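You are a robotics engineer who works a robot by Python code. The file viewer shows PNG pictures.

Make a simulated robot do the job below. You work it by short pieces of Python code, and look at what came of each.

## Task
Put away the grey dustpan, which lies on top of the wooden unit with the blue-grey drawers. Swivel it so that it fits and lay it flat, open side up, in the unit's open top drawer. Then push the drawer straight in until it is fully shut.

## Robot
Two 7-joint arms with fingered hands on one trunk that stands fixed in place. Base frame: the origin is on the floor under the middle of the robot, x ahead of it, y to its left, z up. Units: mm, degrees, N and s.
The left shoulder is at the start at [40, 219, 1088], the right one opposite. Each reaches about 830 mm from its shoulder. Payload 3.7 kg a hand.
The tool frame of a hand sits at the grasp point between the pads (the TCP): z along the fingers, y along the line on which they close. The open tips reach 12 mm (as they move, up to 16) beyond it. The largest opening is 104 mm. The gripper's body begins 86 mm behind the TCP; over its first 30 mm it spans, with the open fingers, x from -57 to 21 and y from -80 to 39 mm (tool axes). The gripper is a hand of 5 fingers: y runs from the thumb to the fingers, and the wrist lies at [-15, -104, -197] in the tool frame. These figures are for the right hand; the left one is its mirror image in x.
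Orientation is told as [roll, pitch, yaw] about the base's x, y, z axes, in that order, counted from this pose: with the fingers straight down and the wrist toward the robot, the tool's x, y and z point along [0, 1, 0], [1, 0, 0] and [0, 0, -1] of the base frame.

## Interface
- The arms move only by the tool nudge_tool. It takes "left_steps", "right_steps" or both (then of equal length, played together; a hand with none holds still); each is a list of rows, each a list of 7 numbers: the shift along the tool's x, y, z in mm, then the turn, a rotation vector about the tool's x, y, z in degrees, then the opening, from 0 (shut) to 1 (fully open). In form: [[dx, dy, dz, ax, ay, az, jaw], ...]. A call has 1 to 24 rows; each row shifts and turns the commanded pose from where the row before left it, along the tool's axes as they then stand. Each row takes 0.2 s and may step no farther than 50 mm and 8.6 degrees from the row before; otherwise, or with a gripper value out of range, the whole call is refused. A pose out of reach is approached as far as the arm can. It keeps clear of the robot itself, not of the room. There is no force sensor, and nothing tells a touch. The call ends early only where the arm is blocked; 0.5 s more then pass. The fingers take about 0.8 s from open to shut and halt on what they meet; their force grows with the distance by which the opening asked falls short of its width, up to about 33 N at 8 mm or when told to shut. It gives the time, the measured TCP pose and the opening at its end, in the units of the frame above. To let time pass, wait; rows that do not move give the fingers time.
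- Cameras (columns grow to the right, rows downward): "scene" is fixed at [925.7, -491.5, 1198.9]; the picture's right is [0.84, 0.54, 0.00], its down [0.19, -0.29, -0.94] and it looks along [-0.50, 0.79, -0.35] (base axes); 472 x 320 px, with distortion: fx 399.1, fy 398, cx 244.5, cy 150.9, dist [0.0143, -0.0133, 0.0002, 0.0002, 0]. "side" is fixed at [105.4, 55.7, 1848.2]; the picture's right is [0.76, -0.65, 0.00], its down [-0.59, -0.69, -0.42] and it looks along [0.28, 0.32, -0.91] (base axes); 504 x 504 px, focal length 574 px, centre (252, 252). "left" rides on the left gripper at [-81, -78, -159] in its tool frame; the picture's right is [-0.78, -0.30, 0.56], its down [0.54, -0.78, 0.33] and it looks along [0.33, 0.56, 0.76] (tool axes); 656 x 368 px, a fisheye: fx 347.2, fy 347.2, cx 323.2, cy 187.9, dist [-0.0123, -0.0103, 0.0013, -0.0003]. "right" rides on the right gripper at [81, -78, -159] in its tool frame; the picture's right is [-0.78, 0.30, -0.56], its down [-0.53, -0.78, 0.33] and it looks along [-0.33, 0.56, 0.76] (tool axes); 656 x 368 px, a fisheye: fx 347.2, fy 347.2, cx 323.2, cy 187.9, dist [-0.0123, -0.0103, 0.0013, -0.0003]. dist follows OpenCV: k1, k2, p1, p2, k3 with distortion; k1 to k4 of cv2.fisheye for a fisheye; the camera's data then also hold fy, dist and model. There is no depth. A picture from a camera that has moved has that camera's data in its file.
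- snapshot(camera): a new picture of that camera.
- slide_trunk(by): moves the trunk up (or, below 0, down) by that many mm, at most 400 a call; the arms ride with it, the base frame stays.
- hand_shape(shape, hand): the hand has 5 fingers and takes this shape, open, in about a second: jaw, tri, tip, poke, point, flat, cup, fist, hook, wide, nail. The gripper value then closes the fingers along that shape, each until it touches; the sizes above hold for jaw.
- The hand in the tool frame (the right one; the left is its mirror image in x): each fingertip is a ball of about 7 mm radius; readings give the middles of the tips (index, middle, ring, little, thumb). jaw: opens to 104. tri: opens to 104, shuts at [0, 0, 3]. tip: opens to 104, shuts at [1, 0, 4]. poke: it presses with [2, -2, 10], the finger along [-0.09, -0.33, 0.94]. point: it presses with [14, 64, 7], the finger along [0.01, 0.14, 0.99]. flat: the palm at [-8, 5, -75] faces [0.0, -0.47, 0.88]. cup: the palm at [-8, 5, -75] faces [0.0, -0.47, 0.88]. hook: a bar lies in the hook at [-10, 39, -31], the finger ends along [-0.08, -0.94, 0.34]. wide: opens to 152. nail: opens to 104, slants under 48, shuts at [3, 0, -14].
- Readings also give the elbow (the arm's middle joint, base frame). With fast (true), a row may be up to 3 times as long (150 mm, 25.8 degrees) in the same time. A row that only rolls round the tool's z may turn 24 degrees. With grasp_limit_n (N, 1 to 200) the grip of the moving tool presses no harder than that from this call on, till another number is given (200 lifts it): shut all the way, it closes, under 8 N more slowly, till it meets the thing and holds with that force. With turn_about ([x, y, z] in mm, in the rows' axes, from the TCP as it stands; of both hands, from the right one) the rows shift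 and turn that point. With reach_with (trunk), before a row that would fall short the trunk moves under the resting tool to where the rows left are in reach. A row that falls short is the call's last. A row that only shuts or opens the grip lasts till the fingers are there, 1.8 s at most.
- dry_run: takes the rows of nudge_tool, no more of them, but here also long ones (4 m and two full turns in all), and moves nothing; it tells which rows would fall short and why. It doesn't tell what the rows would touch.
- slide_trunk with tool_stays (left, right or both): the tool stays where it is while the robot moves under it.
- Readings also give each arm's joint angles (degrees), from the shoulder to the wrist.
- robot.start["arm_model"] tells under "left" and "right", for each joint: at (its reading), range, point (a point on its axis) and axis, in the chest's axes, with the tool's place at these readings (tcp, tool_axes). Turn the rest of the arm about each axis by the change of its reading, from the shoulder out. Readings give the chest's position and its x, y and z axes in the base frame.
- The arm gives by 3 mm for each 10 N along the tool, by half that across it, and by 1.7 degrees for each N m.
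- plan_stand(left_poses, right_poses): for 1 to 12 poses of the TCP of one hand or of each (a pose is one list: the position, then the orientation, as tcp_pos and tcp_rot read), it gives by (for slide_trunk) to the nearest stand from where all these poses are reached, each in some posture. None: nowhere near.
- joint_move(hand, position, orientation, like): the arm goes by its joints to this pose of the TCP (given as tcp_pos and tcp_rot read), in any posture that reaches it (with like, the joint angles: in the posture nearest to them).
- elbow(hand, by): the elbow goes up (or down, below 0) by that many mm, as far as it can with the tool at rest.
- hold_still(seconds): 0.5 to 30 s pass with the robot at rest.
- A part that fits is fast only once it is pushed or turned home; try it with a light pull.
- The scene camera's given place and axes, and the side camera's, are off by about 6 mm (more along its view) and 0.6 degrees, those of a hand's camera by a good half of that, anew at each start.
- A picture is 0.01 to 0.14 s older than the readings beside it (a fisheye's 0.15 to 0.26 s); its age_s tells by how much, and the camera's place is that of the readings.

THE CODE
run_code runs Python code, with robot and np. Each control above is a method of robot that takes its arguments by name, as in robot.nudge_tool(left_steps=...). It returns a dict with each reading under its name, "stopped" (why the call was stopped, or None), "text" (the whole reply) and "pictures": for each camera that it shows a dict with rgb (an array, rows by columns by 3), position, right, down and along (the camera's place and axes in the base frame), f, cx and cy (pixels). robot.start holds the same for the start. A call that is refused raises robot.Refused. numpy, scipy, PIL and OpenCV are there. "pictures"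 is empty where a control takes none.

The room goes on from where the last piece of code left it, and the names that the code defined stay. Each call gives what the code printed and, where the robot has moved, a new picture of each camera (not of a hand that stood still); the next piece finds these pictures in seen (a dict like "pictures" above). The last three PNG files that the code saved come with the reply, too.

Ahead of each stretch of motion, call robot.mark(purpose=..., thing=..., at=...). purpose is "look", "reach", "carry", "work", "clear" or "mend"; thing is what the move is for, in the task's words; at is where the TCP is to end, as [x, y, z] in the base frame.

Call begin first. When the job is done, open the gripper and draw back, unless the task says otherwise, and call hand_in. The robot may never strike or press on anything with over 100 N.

Request:
begin()

```text
The code runs in /workdir/runs/start0.
t: 0.0
left_tcp_pos: [358.8, 460.8, 1060.2]
left_tcp_rot: [-0.1, -0.1, 0.0]
left_opening: 103.6
left_shape: jaw
left_fingertips: [[-6.2, 57.5, 2.5], [10.8, 59.3, 4.3], [28.1, 59.8, 0.5], [42.5, 57.1, -18.6], [-0.6, -59.9, 1.3]]
left_joint angles: [-3.7, 81.7, 47.5, 112.2, 86.5, -98.3, 16.0]
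left_elbow: [51.5, 534.6, 1056.2]
right_tcp_pos: [421.8, 61.1, 1077.0]
right_tcp_rot: [-0.1, 0.2, 0.0]
right_opening: 103.5
right_shape: jaw
right_fingertips: [[6.4, 57.8, 3.0], [-11.4, 58.5, 3.8], [-27.8, 59.1, 0.6], [-43.0, 56.8, -19.2], [-0.5, -59.2, 2.5]]
right_joint angles: [113.6, 8.0, -78.7, 99.4, -101.7, 101.2, -91.0]
right_elbow: [326.1, -245.3, 1218.9]
trunk travel left (down, up): [-325.0, 146.0]
chest position: [1.1, 3.0, 1088.5]
chest axes: [[1.0, 0.0002, -0.0009], [-0.0002, 1.0, -0.0023], [0.0009, 0.0023, 1.0]]
at 0 s; pictures: scene, right, left, side
```

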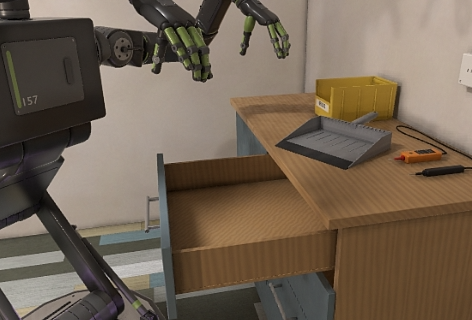

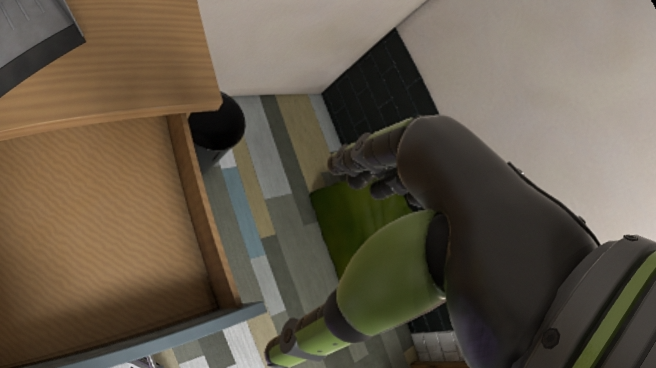

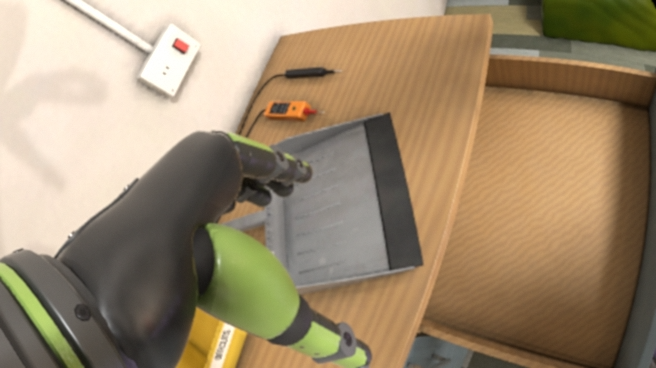

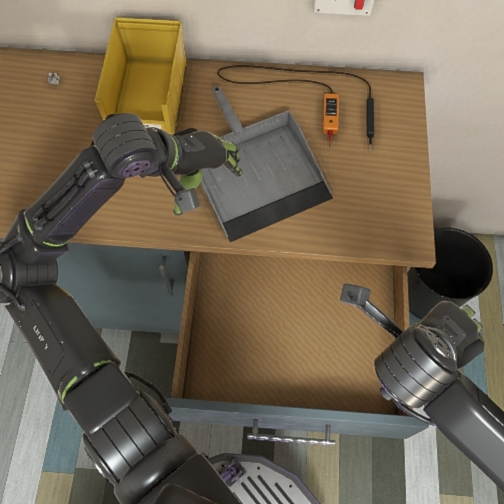

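```python
from PIL import Image
import cv2, json
S=robot.start
print(S.keys())
P=S['pictures']
for k,v in P.items():
    print(k,{a:b for a,b in v.items() if a!='rgb'})
print(S['arm_model'])
def save(rgb,name,box=None,s=3):
    im=Image.fromarray(np.asarray(rgb).astype(np.uint8))
    if box: im=im.crop(box)
    im=im.resize((im.width*s,im.height*s),Image.BICUBIC)
    im.save(name)
save(P['side']['rgb'],'side.png',None,3)
save(P['scene']['rgb'],'scene.png',None,3)
save(P['left']['rgb'],'left.png',None,2)
```

```text
dict_keys(['stopped', 'text', 't', 'left_tcp_pos', 'left_tcp_rot', 'left_opening', 'left_shape', 'left_fingertips', 'left_joint angles', 'left_elbow', 'right_tcp_pos', 'right_tcp_rot', 'right_opening', 'right_shape', 'right_fingertips', 'right_joint angles', 'right_elbow', 'trunk travel left (down, up)', 'chest position', 'chest axes', 'pictures', 'arm_model'])
scene {'position': array([ 925.7, -491.5, 1198.9]), 'right': array([0.8439, 0.5366, 0.    ]), 'down': array([ 0.1872, -0.2944, -0.9372]), 'along': array([-0.5028,  0.7908, -0.3489]), 'f': 399.1, 'cx': 244.5, 'cy': 150.9, 'fy': 398.0, 'dist': array([ 0.0143, -0.0133,  0.0002,  0.0002,  0.    ]), 'model': 'radial', 'age_s': 0.03}
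right {'position': array([ 344.5,  143.9, 1235.6]), 'right': array([ 0.2965, -0.7756,  0.5573]), 'down': array([-0.7769, -0.5352, -0.3315]), 'along': array([ 0.5554, -0.3347, -0.7612]), 'f': 347.2, 'cx': 323.2, 'cy': 187.9, 'fy': 347.2, 'dist': array([-0.0123, -0.0103,  0.0013, -0.0003]), 'model': 'fisheye', 'age_s': 0.204}
left {'position': array([ 281.3,  380.2, 1220.1]), 'right': array([-0.2969, -0.7767, -0.5555]), 'down': array([-0.7773,  0.5344, -0.3319]), 'along': array([ 0.5546,  0.3333, -0.7625]), 'f': 347.2, 'cx': 323.2, 'cy': 187.9, 'fy': 347.2, 'dist': array([-0.0123, -0.0103,  0.0013, -0.0003]), 'model': 'fisheye', 'age_s': 0.22}
side {'position': array([ 105.4,   55.7, 1848.2]), 'right': array([ 0.7595, -0.6505,  0.    ]), 'down': array([-0.5893, -0.6881, -0.4235]), 'along': array([ 0.2754,  0.3216, -0.9059]), 'f': 573.9, 'cx': 252.0, 'cy': 252.0, 'age_s': 0.037}
{'left': {'at': [-3.75, 81.7, 47.49, 112.16, 86.53, -98.32, 16.04], 'range': [[-66.0, 170.0], [-23.0, 147.0], [-147.0, 147.0], [2.0, 144.0], [-164.0, 164.0], [-115.0, 115.0], [-172.0, 172.0]], 'point': [[39.0, 148.1, 1.0], [39.0, 216.6, 1.1], [38.2, 310.8, -12.4], [50.5, 532.7, -30.1], [118.7, 525.9, 36.8], [252.4, 470.9, 173.7], [285.6, 471.1, 129.8]], 'axis': [[0.0, -1.0, -0.0023], [0.9979, 0.0002, -0.0645], [0.0093, -0.9899, 0.1417], [0.6925, -0.0958, -0.715], [-0.6716, 0.2763, -0.6875], [-0.2211, -0.9603, -0.17], [-0.6026, -0.0025, 0.7981]], 'slides': [False, False, False, False, False, False, False], 'tcp': [357.0, 456.6, -23.5], 'tool_axes': [[0.0005, 1.0, 0.0036], [1.0, -0.0005, 0.0009], [0.001, 0.0036, -1.0]]}, 'right': {'at': [113.64, 8.04, -78.66, 99.43, -101.71, 101.19, -91.03], 'range': [[-66.0, 170.0], [-23.0, 147.0], [-147.0, 147.0], [2.0, 144.0], [-164.0, 164.0], [-115.0, 115.0], [-172.0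, 172.0]], 'point': [[39.0, -153.1, 0.3], [39.0, -221.7, 0.1], [125.3, -235.1, 37.9], [327.6, -246.9, 130.9], [336.0, -154.7, 155.4], [315.6, 40.5, 189.1], [348.7, 40.6, 145.1]], 'axis': [[0.0, -1.0, -0.0023], [0.4018, 0.0021, -0.9157], [0.9067, -0.1408, 0.3975], [-0.4191, -0.1968, 0.8864], [-0.1027, 0.9802, 0.1691], [-0.7983, 0.0202, -0.602], [0.6021, 0.0028, -0.7984]], 'slides': [False, False, False, False, False, False, False], 'tcp': [420.1, 56.2, -8.1], 'tool_axes': [[0.0001, 1.0, 0.0035], [1.0, -0.0001, 0.0004], [0.0004, 0.0035, -1.0]]}}
at 0 s; pictures: side.png, scene.png, left.png
```

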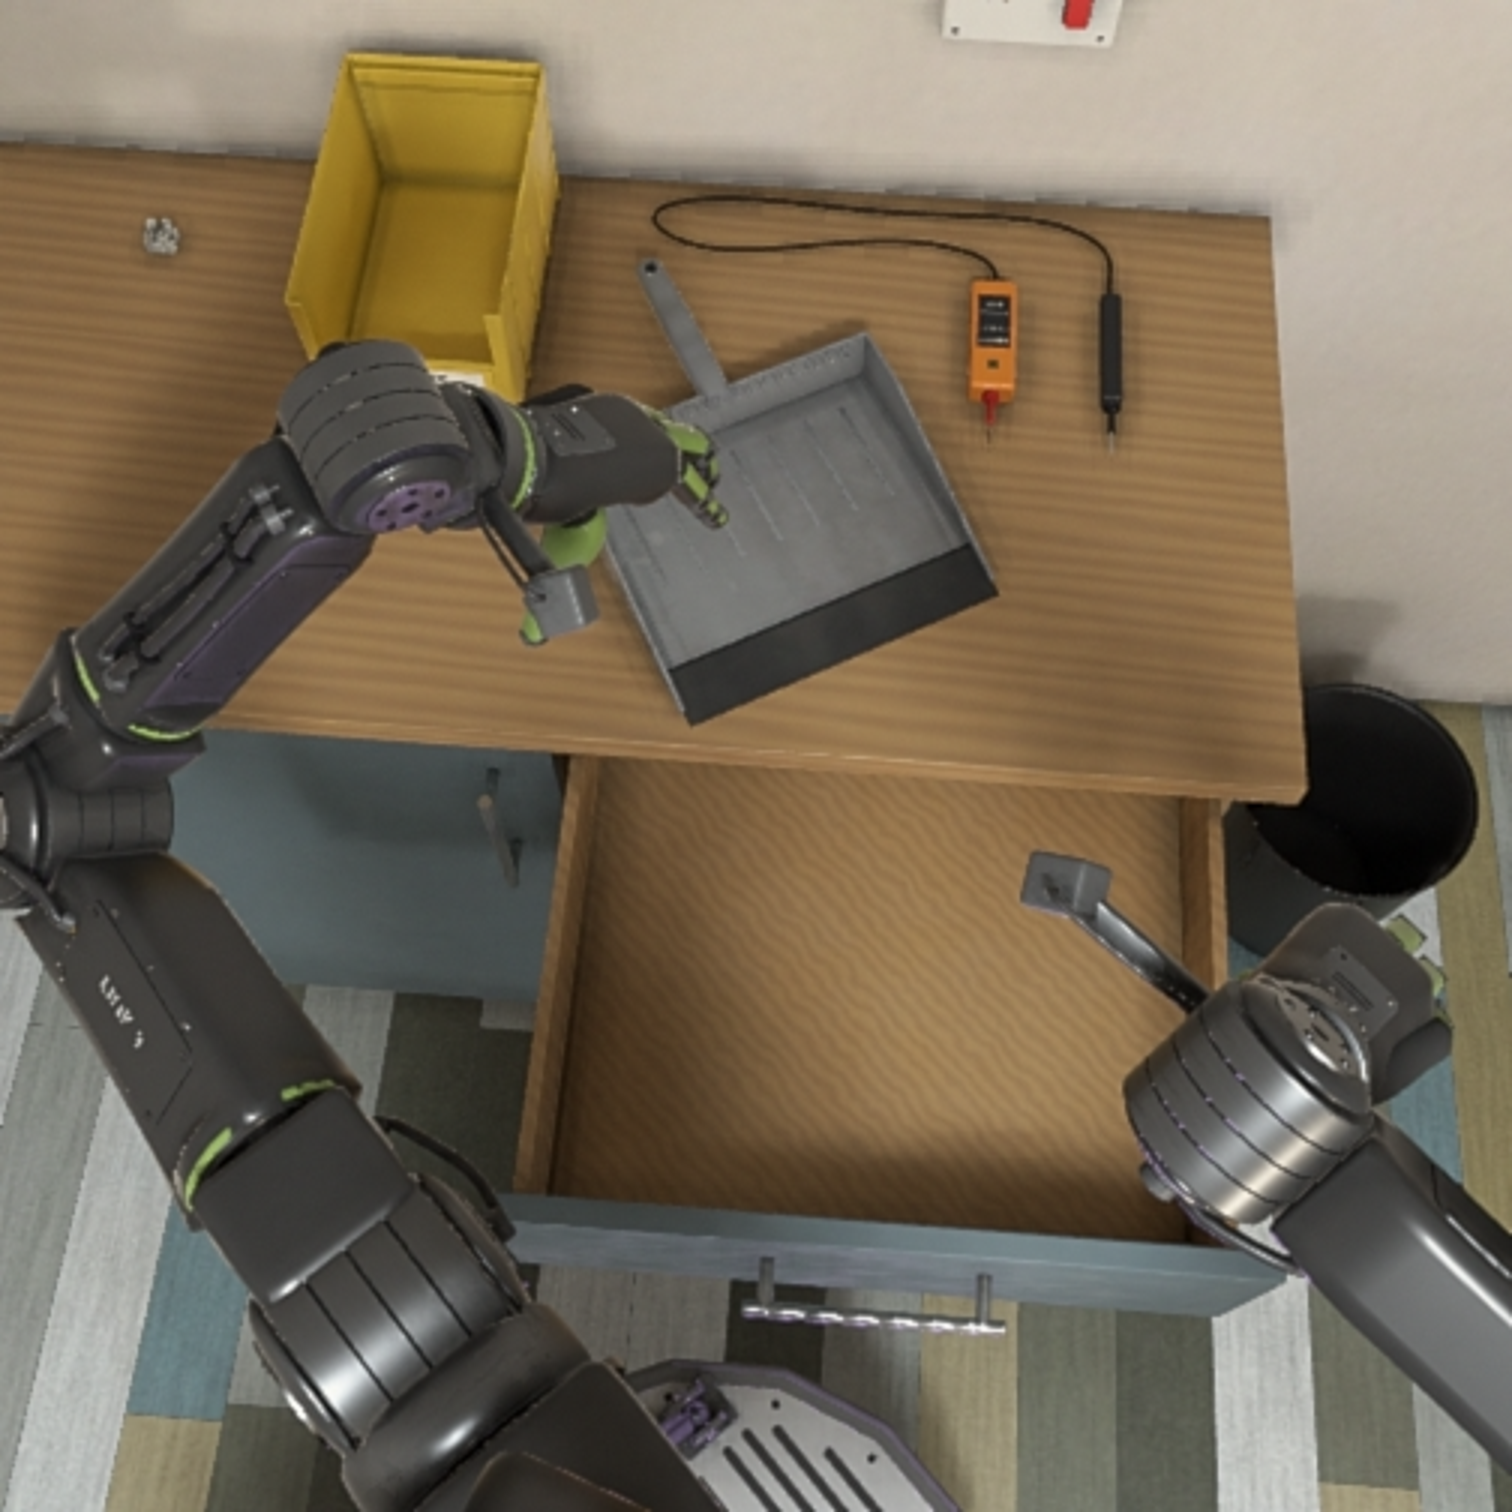

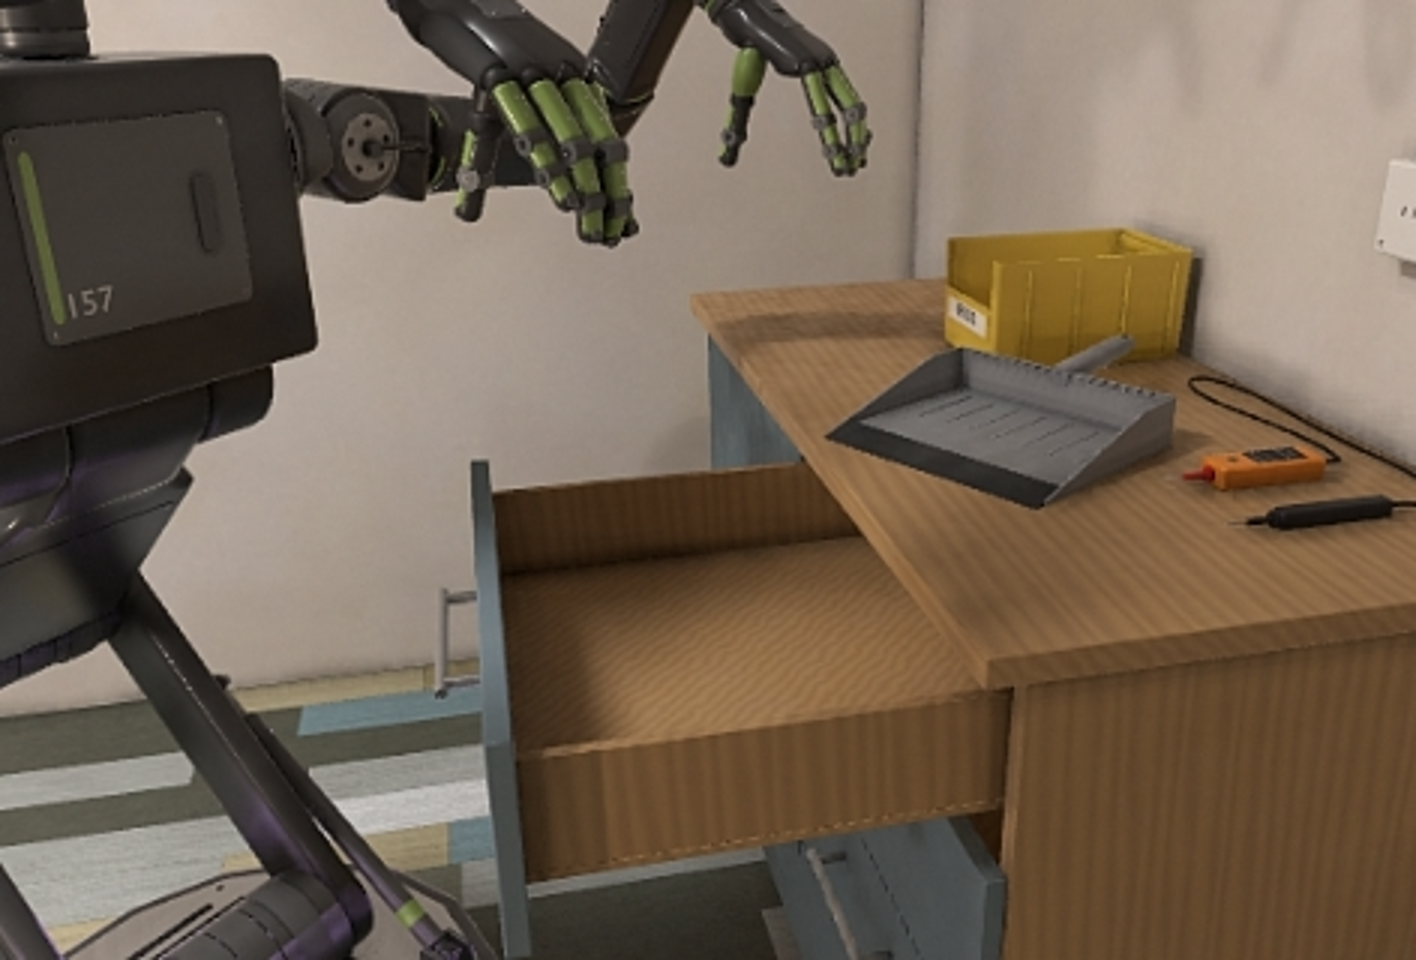

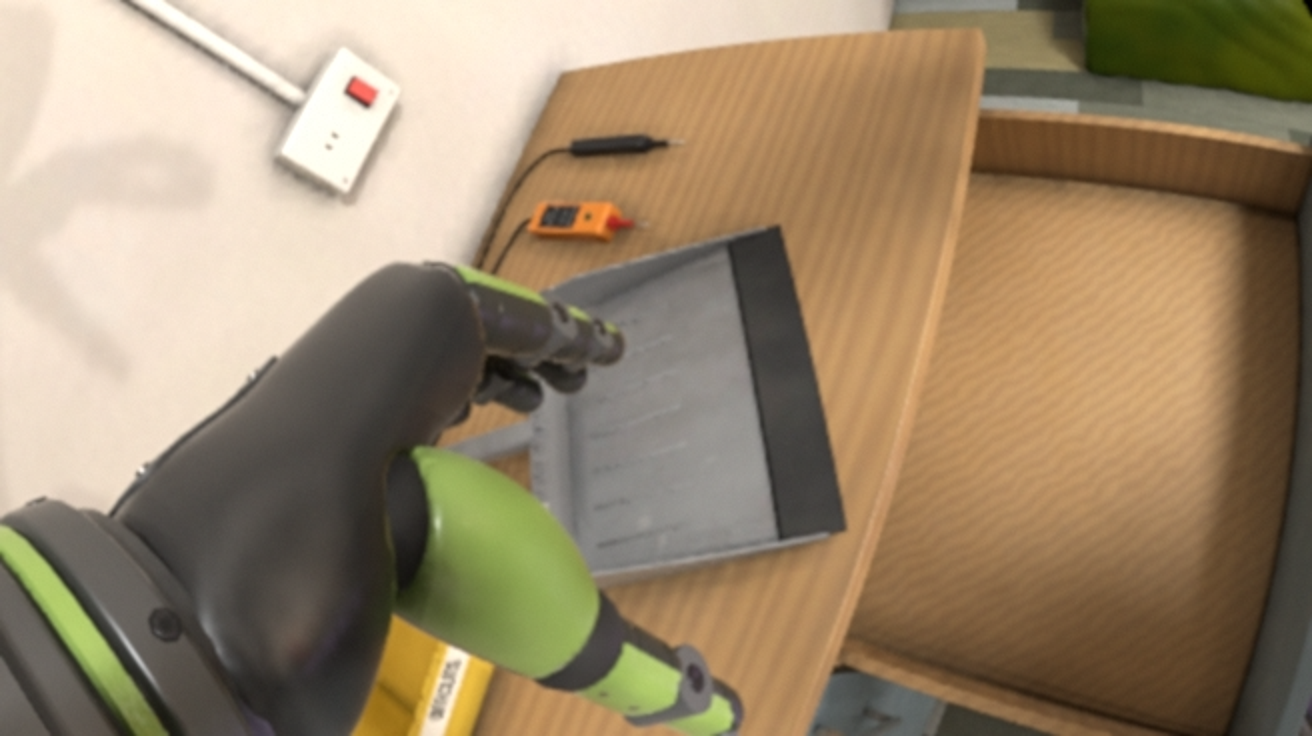

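```python
from PIL import ImageDraw
def ray(c,u,v):
    fx=c['f'];fy=c.get('fy',fx)
    K=np.array([[fx,0,c['cx']],[0,fy,c['cy']],[0,0,1.]])
    m=c.get('model')
    p=np.array([[[u,v]]],float)
    if m=='fisheye': x,y=cv2.fisheye.undistortPoints(p,K,np.array(c['dist'],float))[0,0]
    elif m=='radial': x,y=cv2.undistortPoints(p,K,np.array(c['dist'],float))[0,0]
    else: x,y=(u-c['cx'])/fx,(v-c['cy'])/fy
    d=x*np.array(c['right'])+y*np.array(c['down'])+np.array(c['along'])
    return np.array(c['position'],float),d/np.linalg.norm(d)
def proj(c,X):
    X=np.atleast_2d(np.array(X,float))-np.array(c['position'])
    Xc=np.stack([X@np.array(c['right']),X@np.array(c['down']),X@np.array(c['along'])],1)
    fx=c['f'];fy=c.get('fy',fx)
    m=c.get('model')
    if m=='fisheye':
        r=np.hypot(Xc[:,0],Xc[:,1]);th=np.arctan2(r,Xc[:,2]);k=c['dist']
        td=th*(1+k[0]*th**2+k[1]*th**4+k[2]*th**6+k[3]*th**8)
        x=Xc[:,0]/np.maximum(r,1e-9)*td;y=Xc[:,1]/np.maximum(r,1e-9)*td
    else:
        x=Xc[:,0]/Xc[:,2];y=Xc[:,1]/Xc[:,2]
        if m=='radial':
            k1,k2,p1,p2,k3=c['dist'];r2=x*x+y*y;g=1+k1*r2+k2*r2**2+k3*r2**3
            x,y=x*g+2*p1*x*y+p2*(r2+2*x*x),y*g+p1*(r2+2*y*y)+2*p2*x*y
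    return np.stack([fx*x+c['cx'],fy*y+c['cy']],1)
def tri(obs):
    A=np.zeros((3,3));b=np.zeros(3);R=[]
    for c,u,v in obs:
        o,d=ray(c,u,v);M=np.eye(3)-np.outer(d,d);A+=M;b+=M@o;R.append((o,M))
    X=np.linalg.solve(A,b)
    return X,[round(float(np.linalg.norm(M@(X-o))),1) for o,M in R]
def onz(c,u,v,z):
    o,d=ray(c,u,v);return o+d*(z-o[2])/d[2]
def zoom(c,name,box,s=8,pts=None,step=10,gain=1):
    im=Image.fromarray(np.clip(np.asarray(c['rgb']).astype(float)*gain,0,255).astype(np.uint8)).crop(box)
    im=im.resize((im.width*s,im.height*s),Image.BICUBIC)
    d=ImageDraw.Draw(im)
    for u in range((box[0]//step+1)*step,box[2],step):
        x=(u-box[0]+.5)*s;d.line([x,0,x,8],fill=(255,0,0));d.text((x+2,8),str(u),fill=(255,255,0))
    for v in range((box[1]//step+1)*step,box[3],step):
        y=(v-box[1]+.5)*s;d.line([0,y,8,y],fill=(255,0,0));d.text((10,y-5),str(v),fill=(255,255,0))
    if pts is not None:
        for u,v in pts:
            x=(u-box[0]+.5)*s;y=(v-box[1]+.5)*s;d.ellipse([x-3,y-3,x+3,y+3],outline=(255,0,255))
    im.save(name)
zoom(P['side'],'a.png',(190,70,350,250),8)
zoom(P['scene'],'b.png',(265,100,415,180),10)
zoom(P['left'],'c.png',(210,95,440,310),6)
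```

```text
at 0 s; pictures: a.png, b.png, c.png
```

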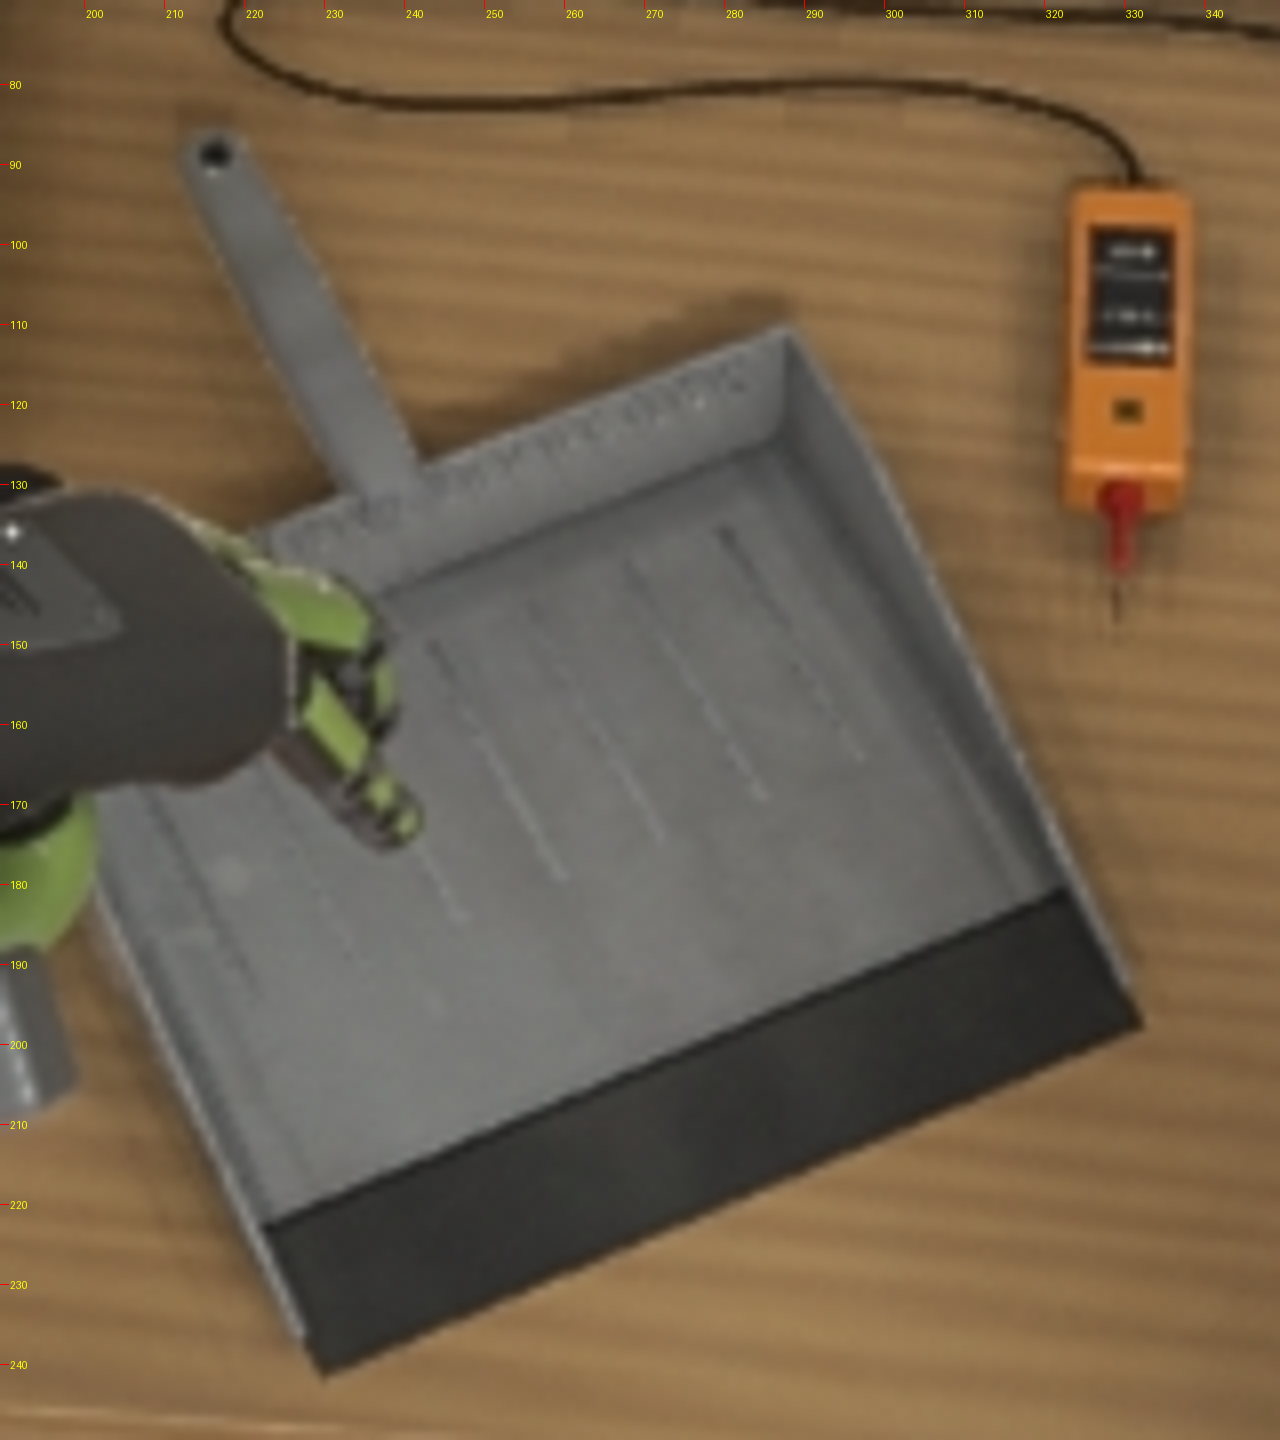

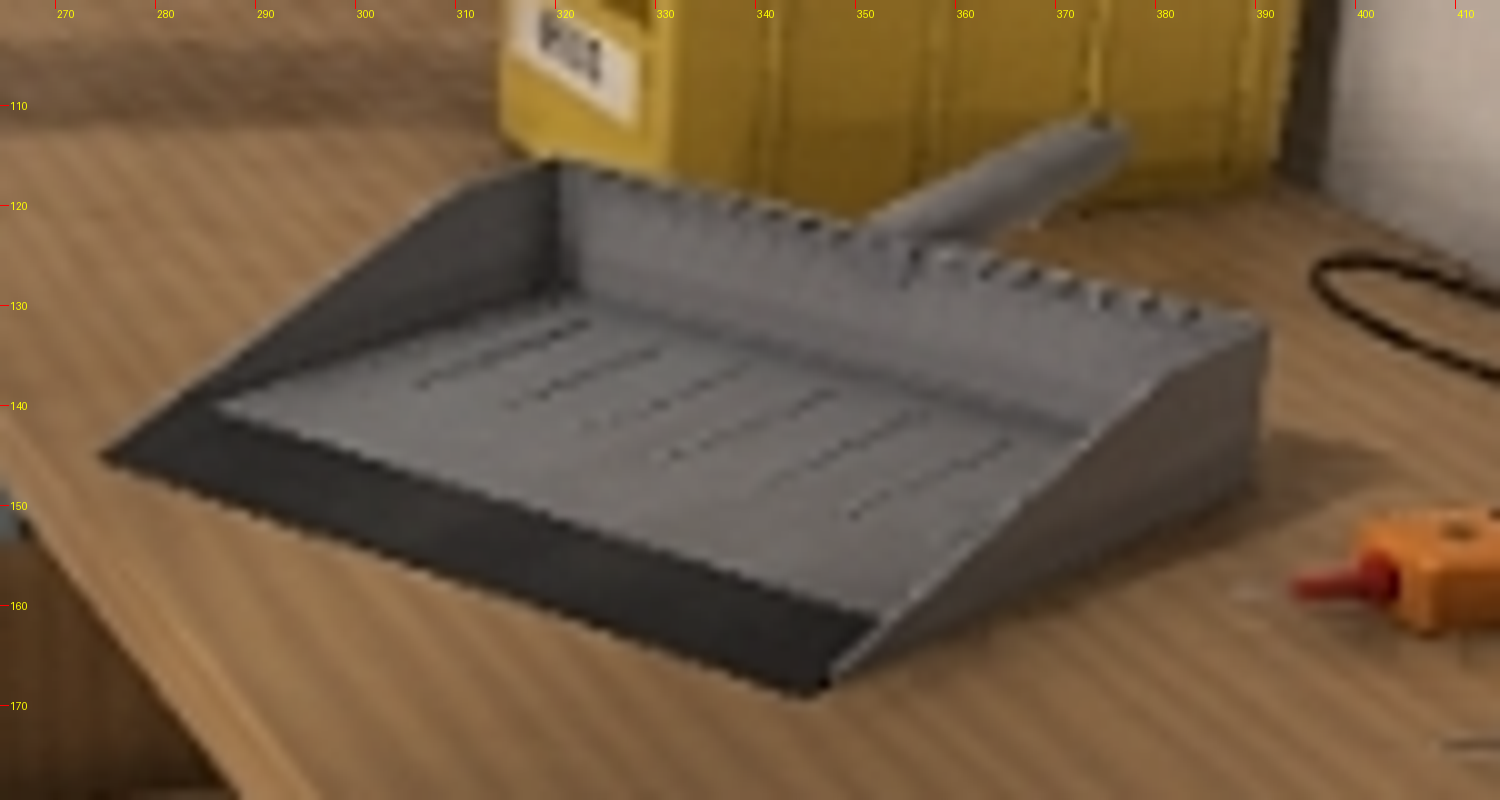

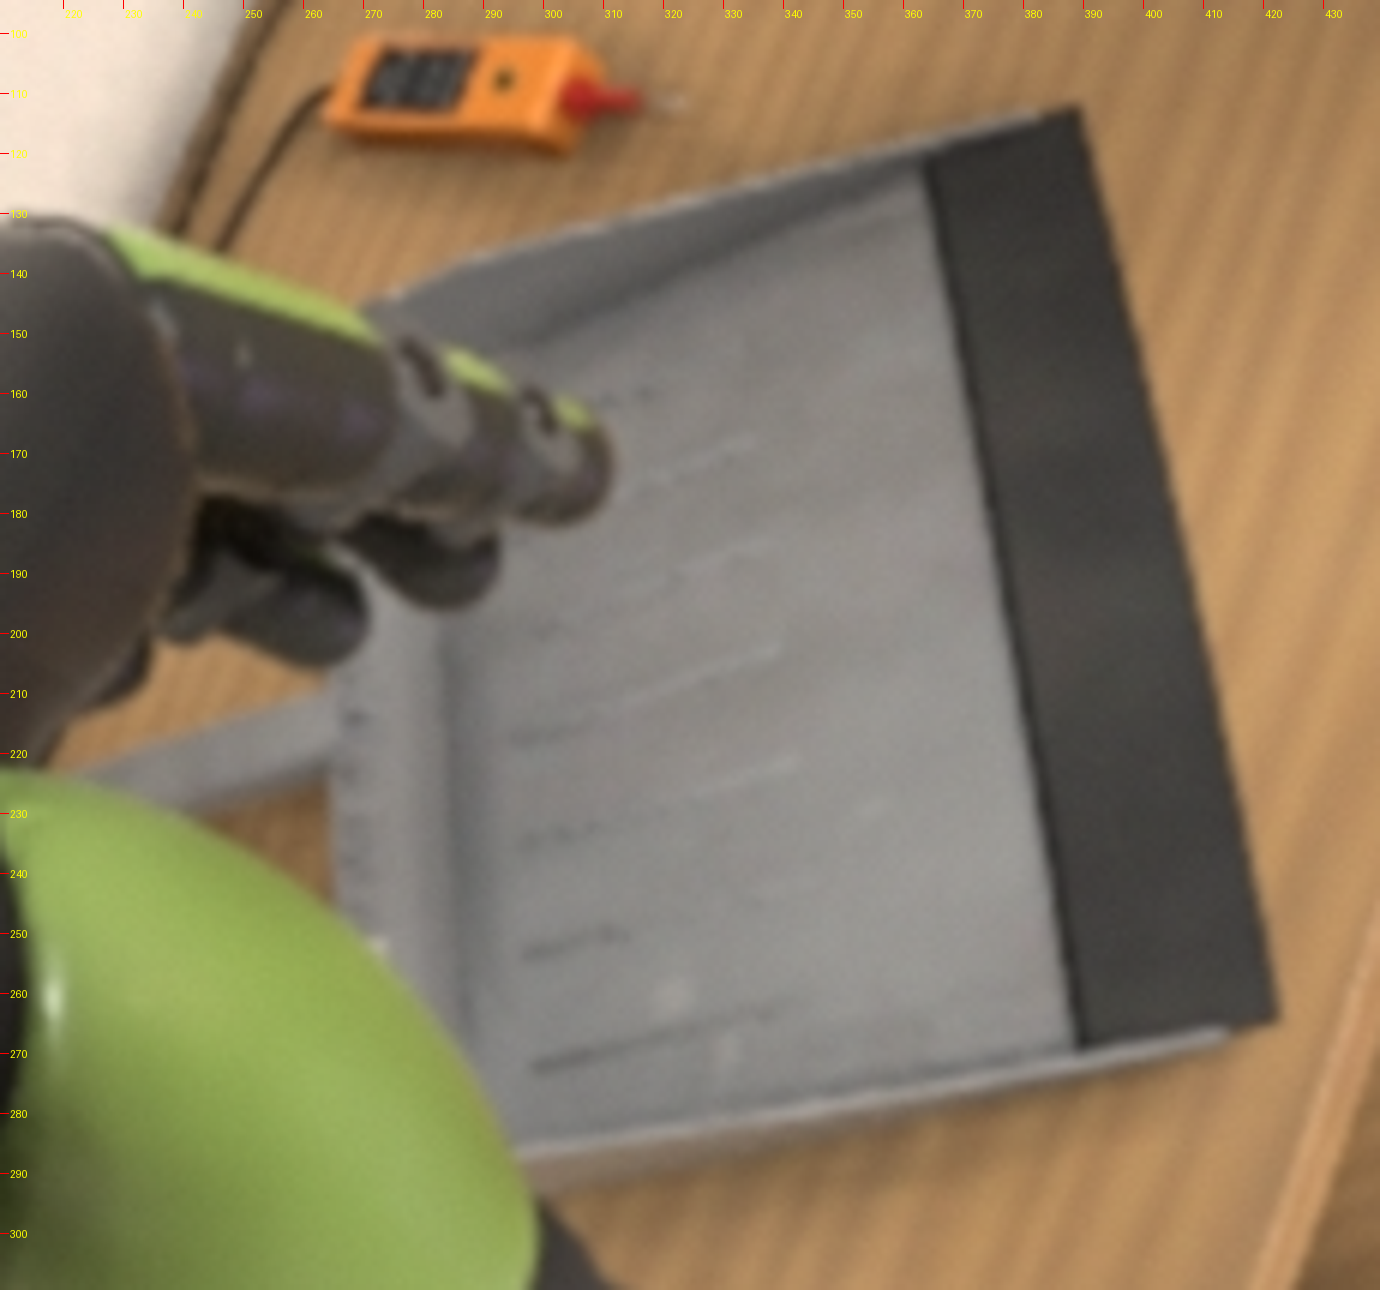

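```python
zoom(P['side'],'a.png',(155,235,455,460),5)
zoom(P['scene'],'b.png',(135,135,355,320),7)
zoom(P['right'],'c.png',(0,0,300,368),4)
```

```text
at 0 s; pictures: a.png, b.png, c.png
```

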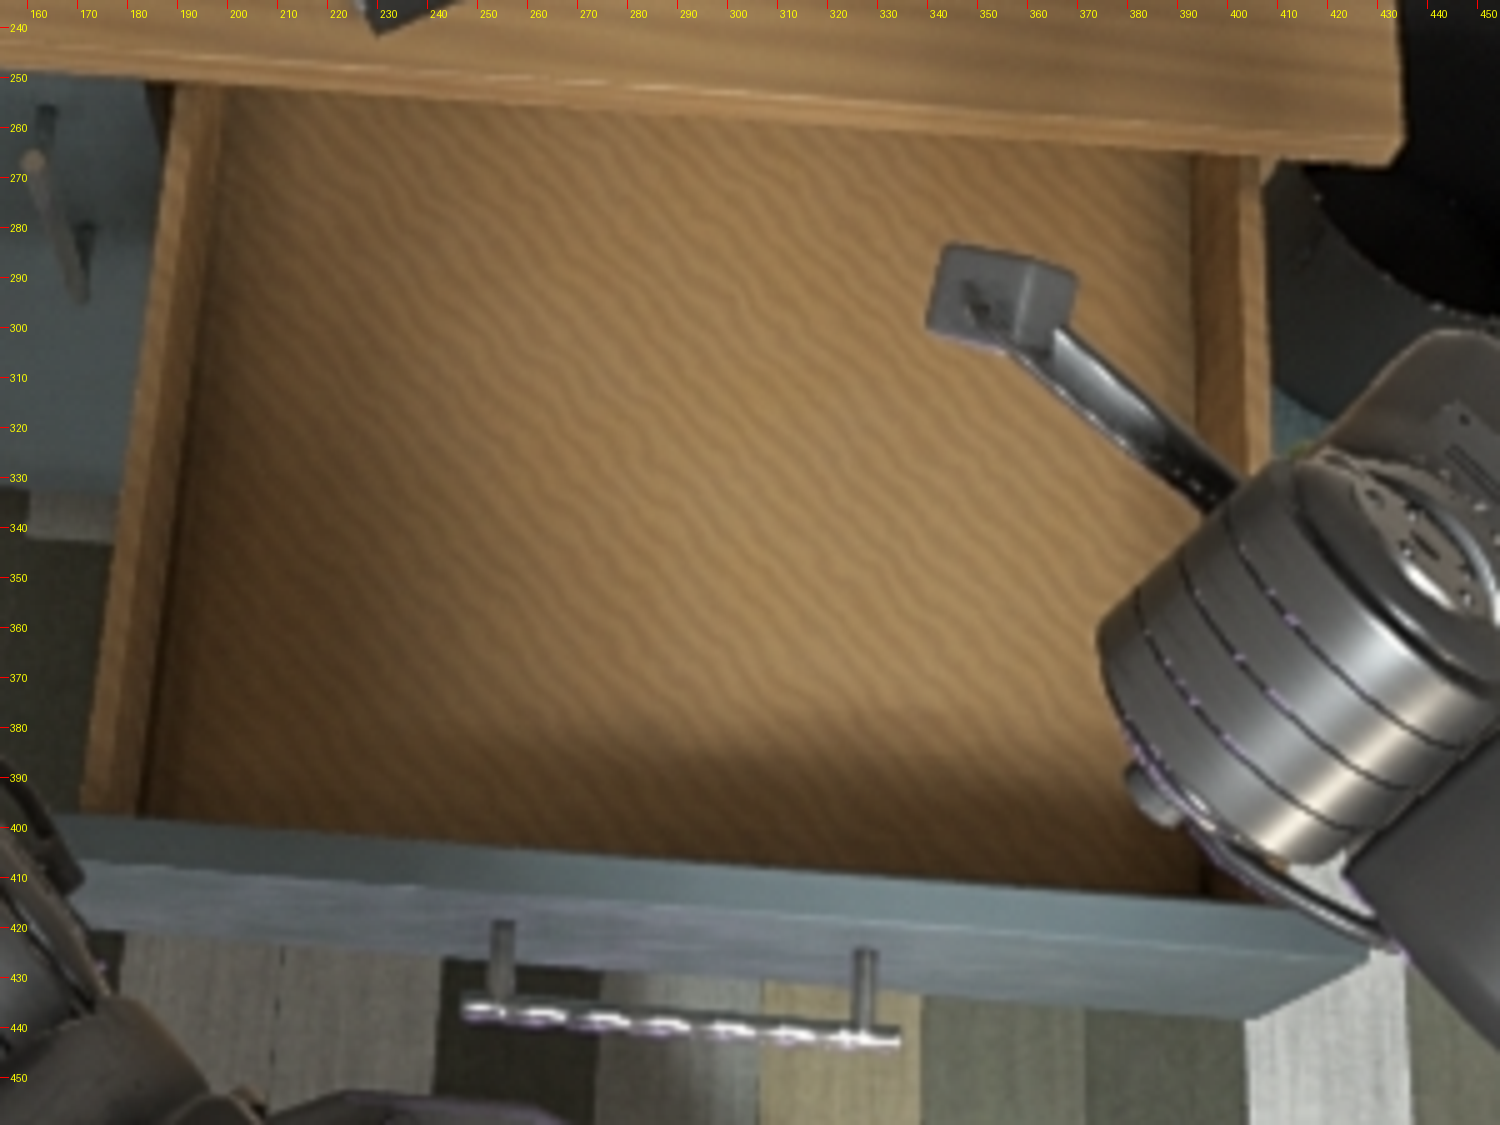

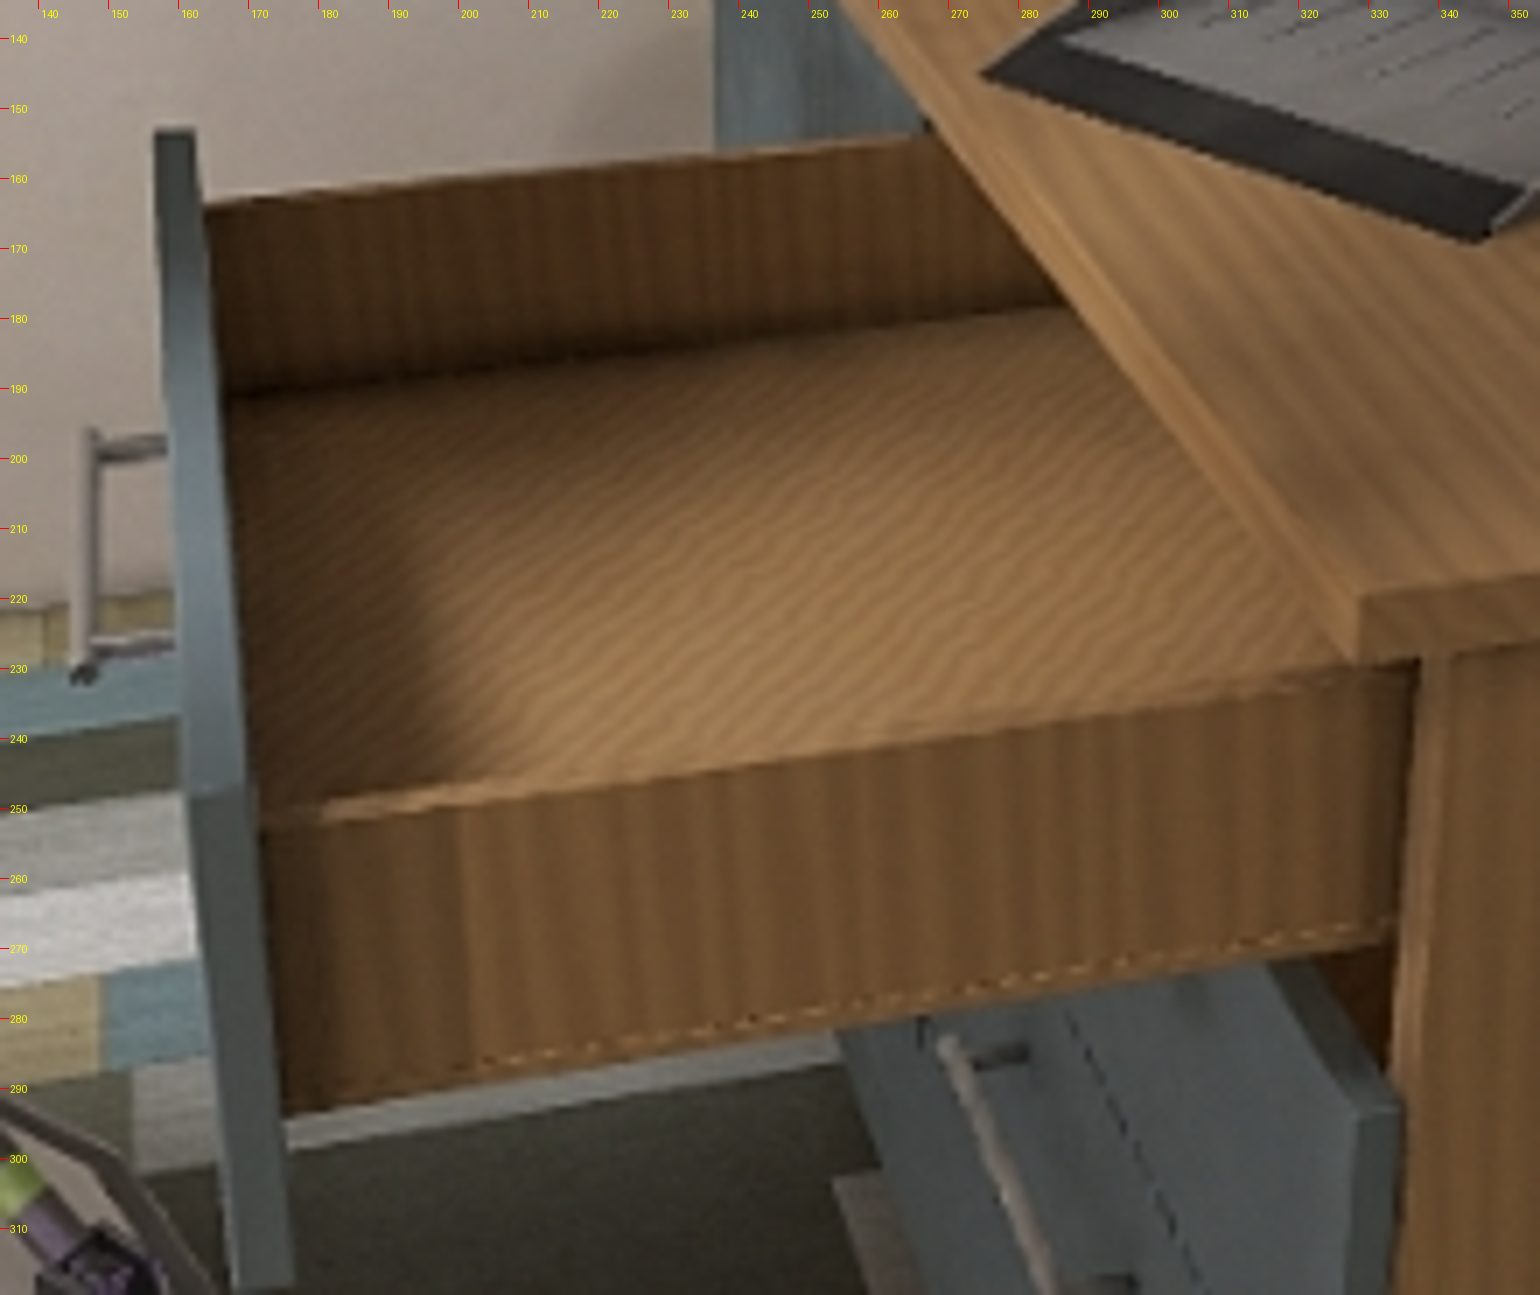

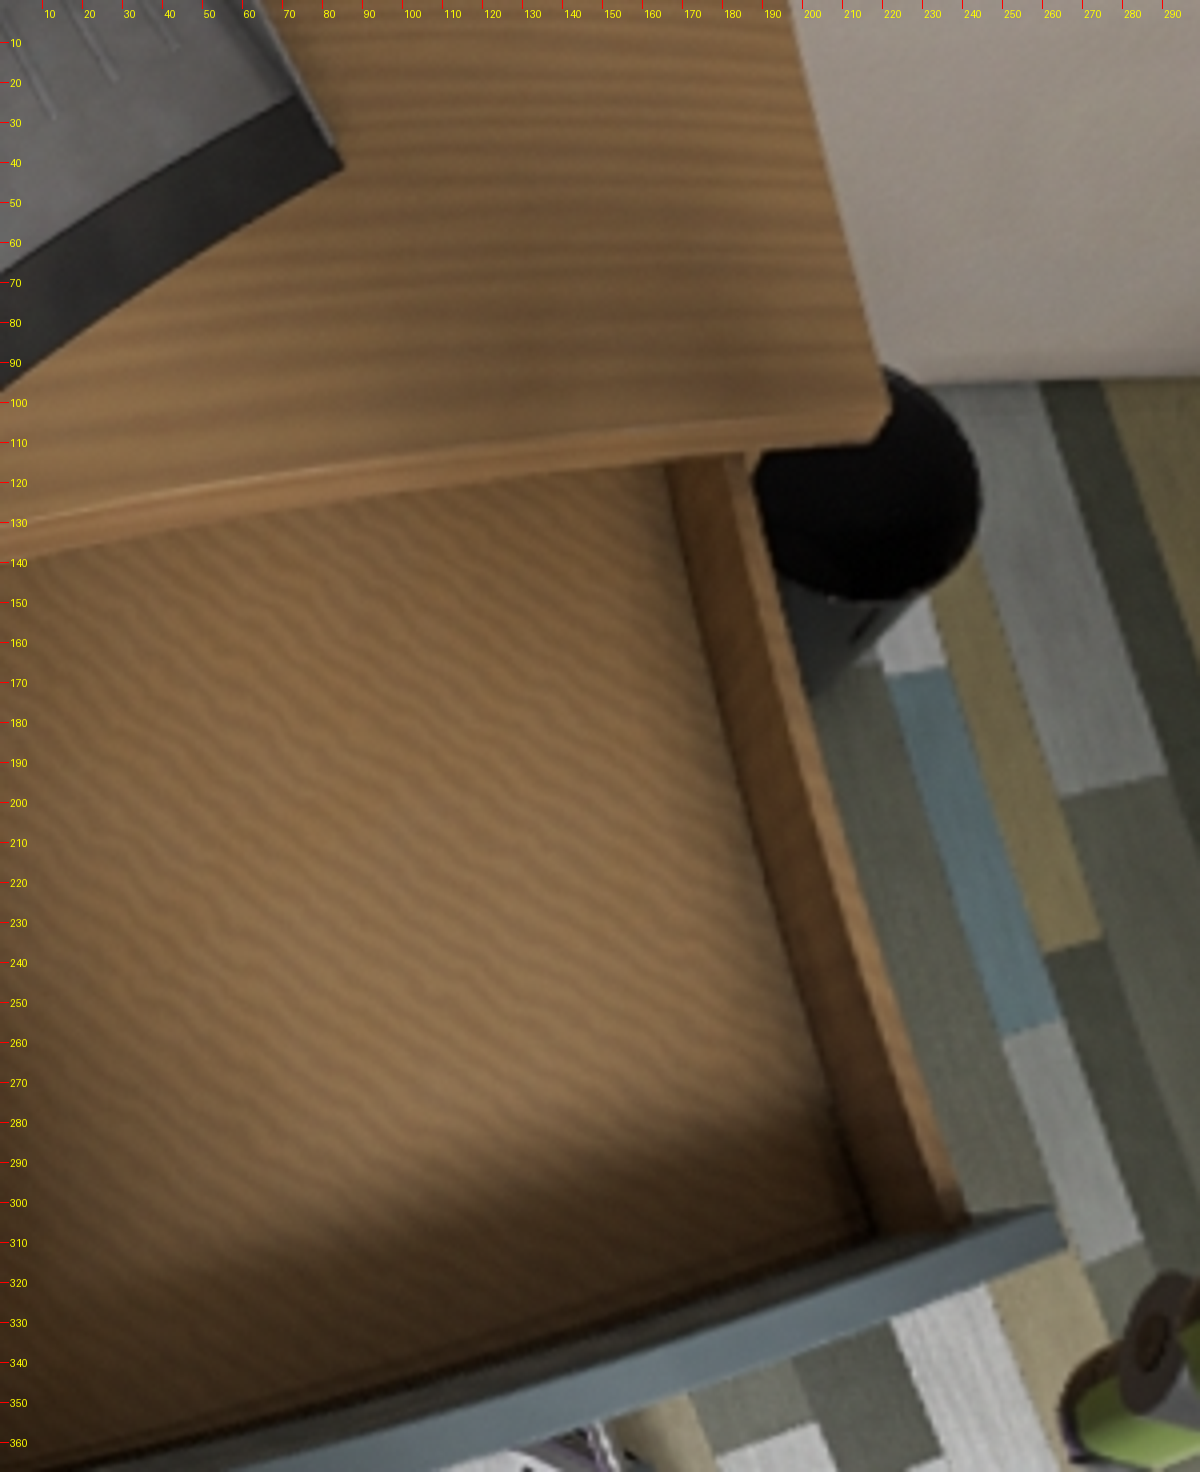

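```python
zoom(P['left'],'a.png',(400,0,656,368),4)
zoom(P['side'],'b.png',(80,0,260,200),7)
zoom(P['scene'],'c.png',(220,60,472,240),6)
```

```text
at 0 s; pictures: a.png, b.png, c.png
```

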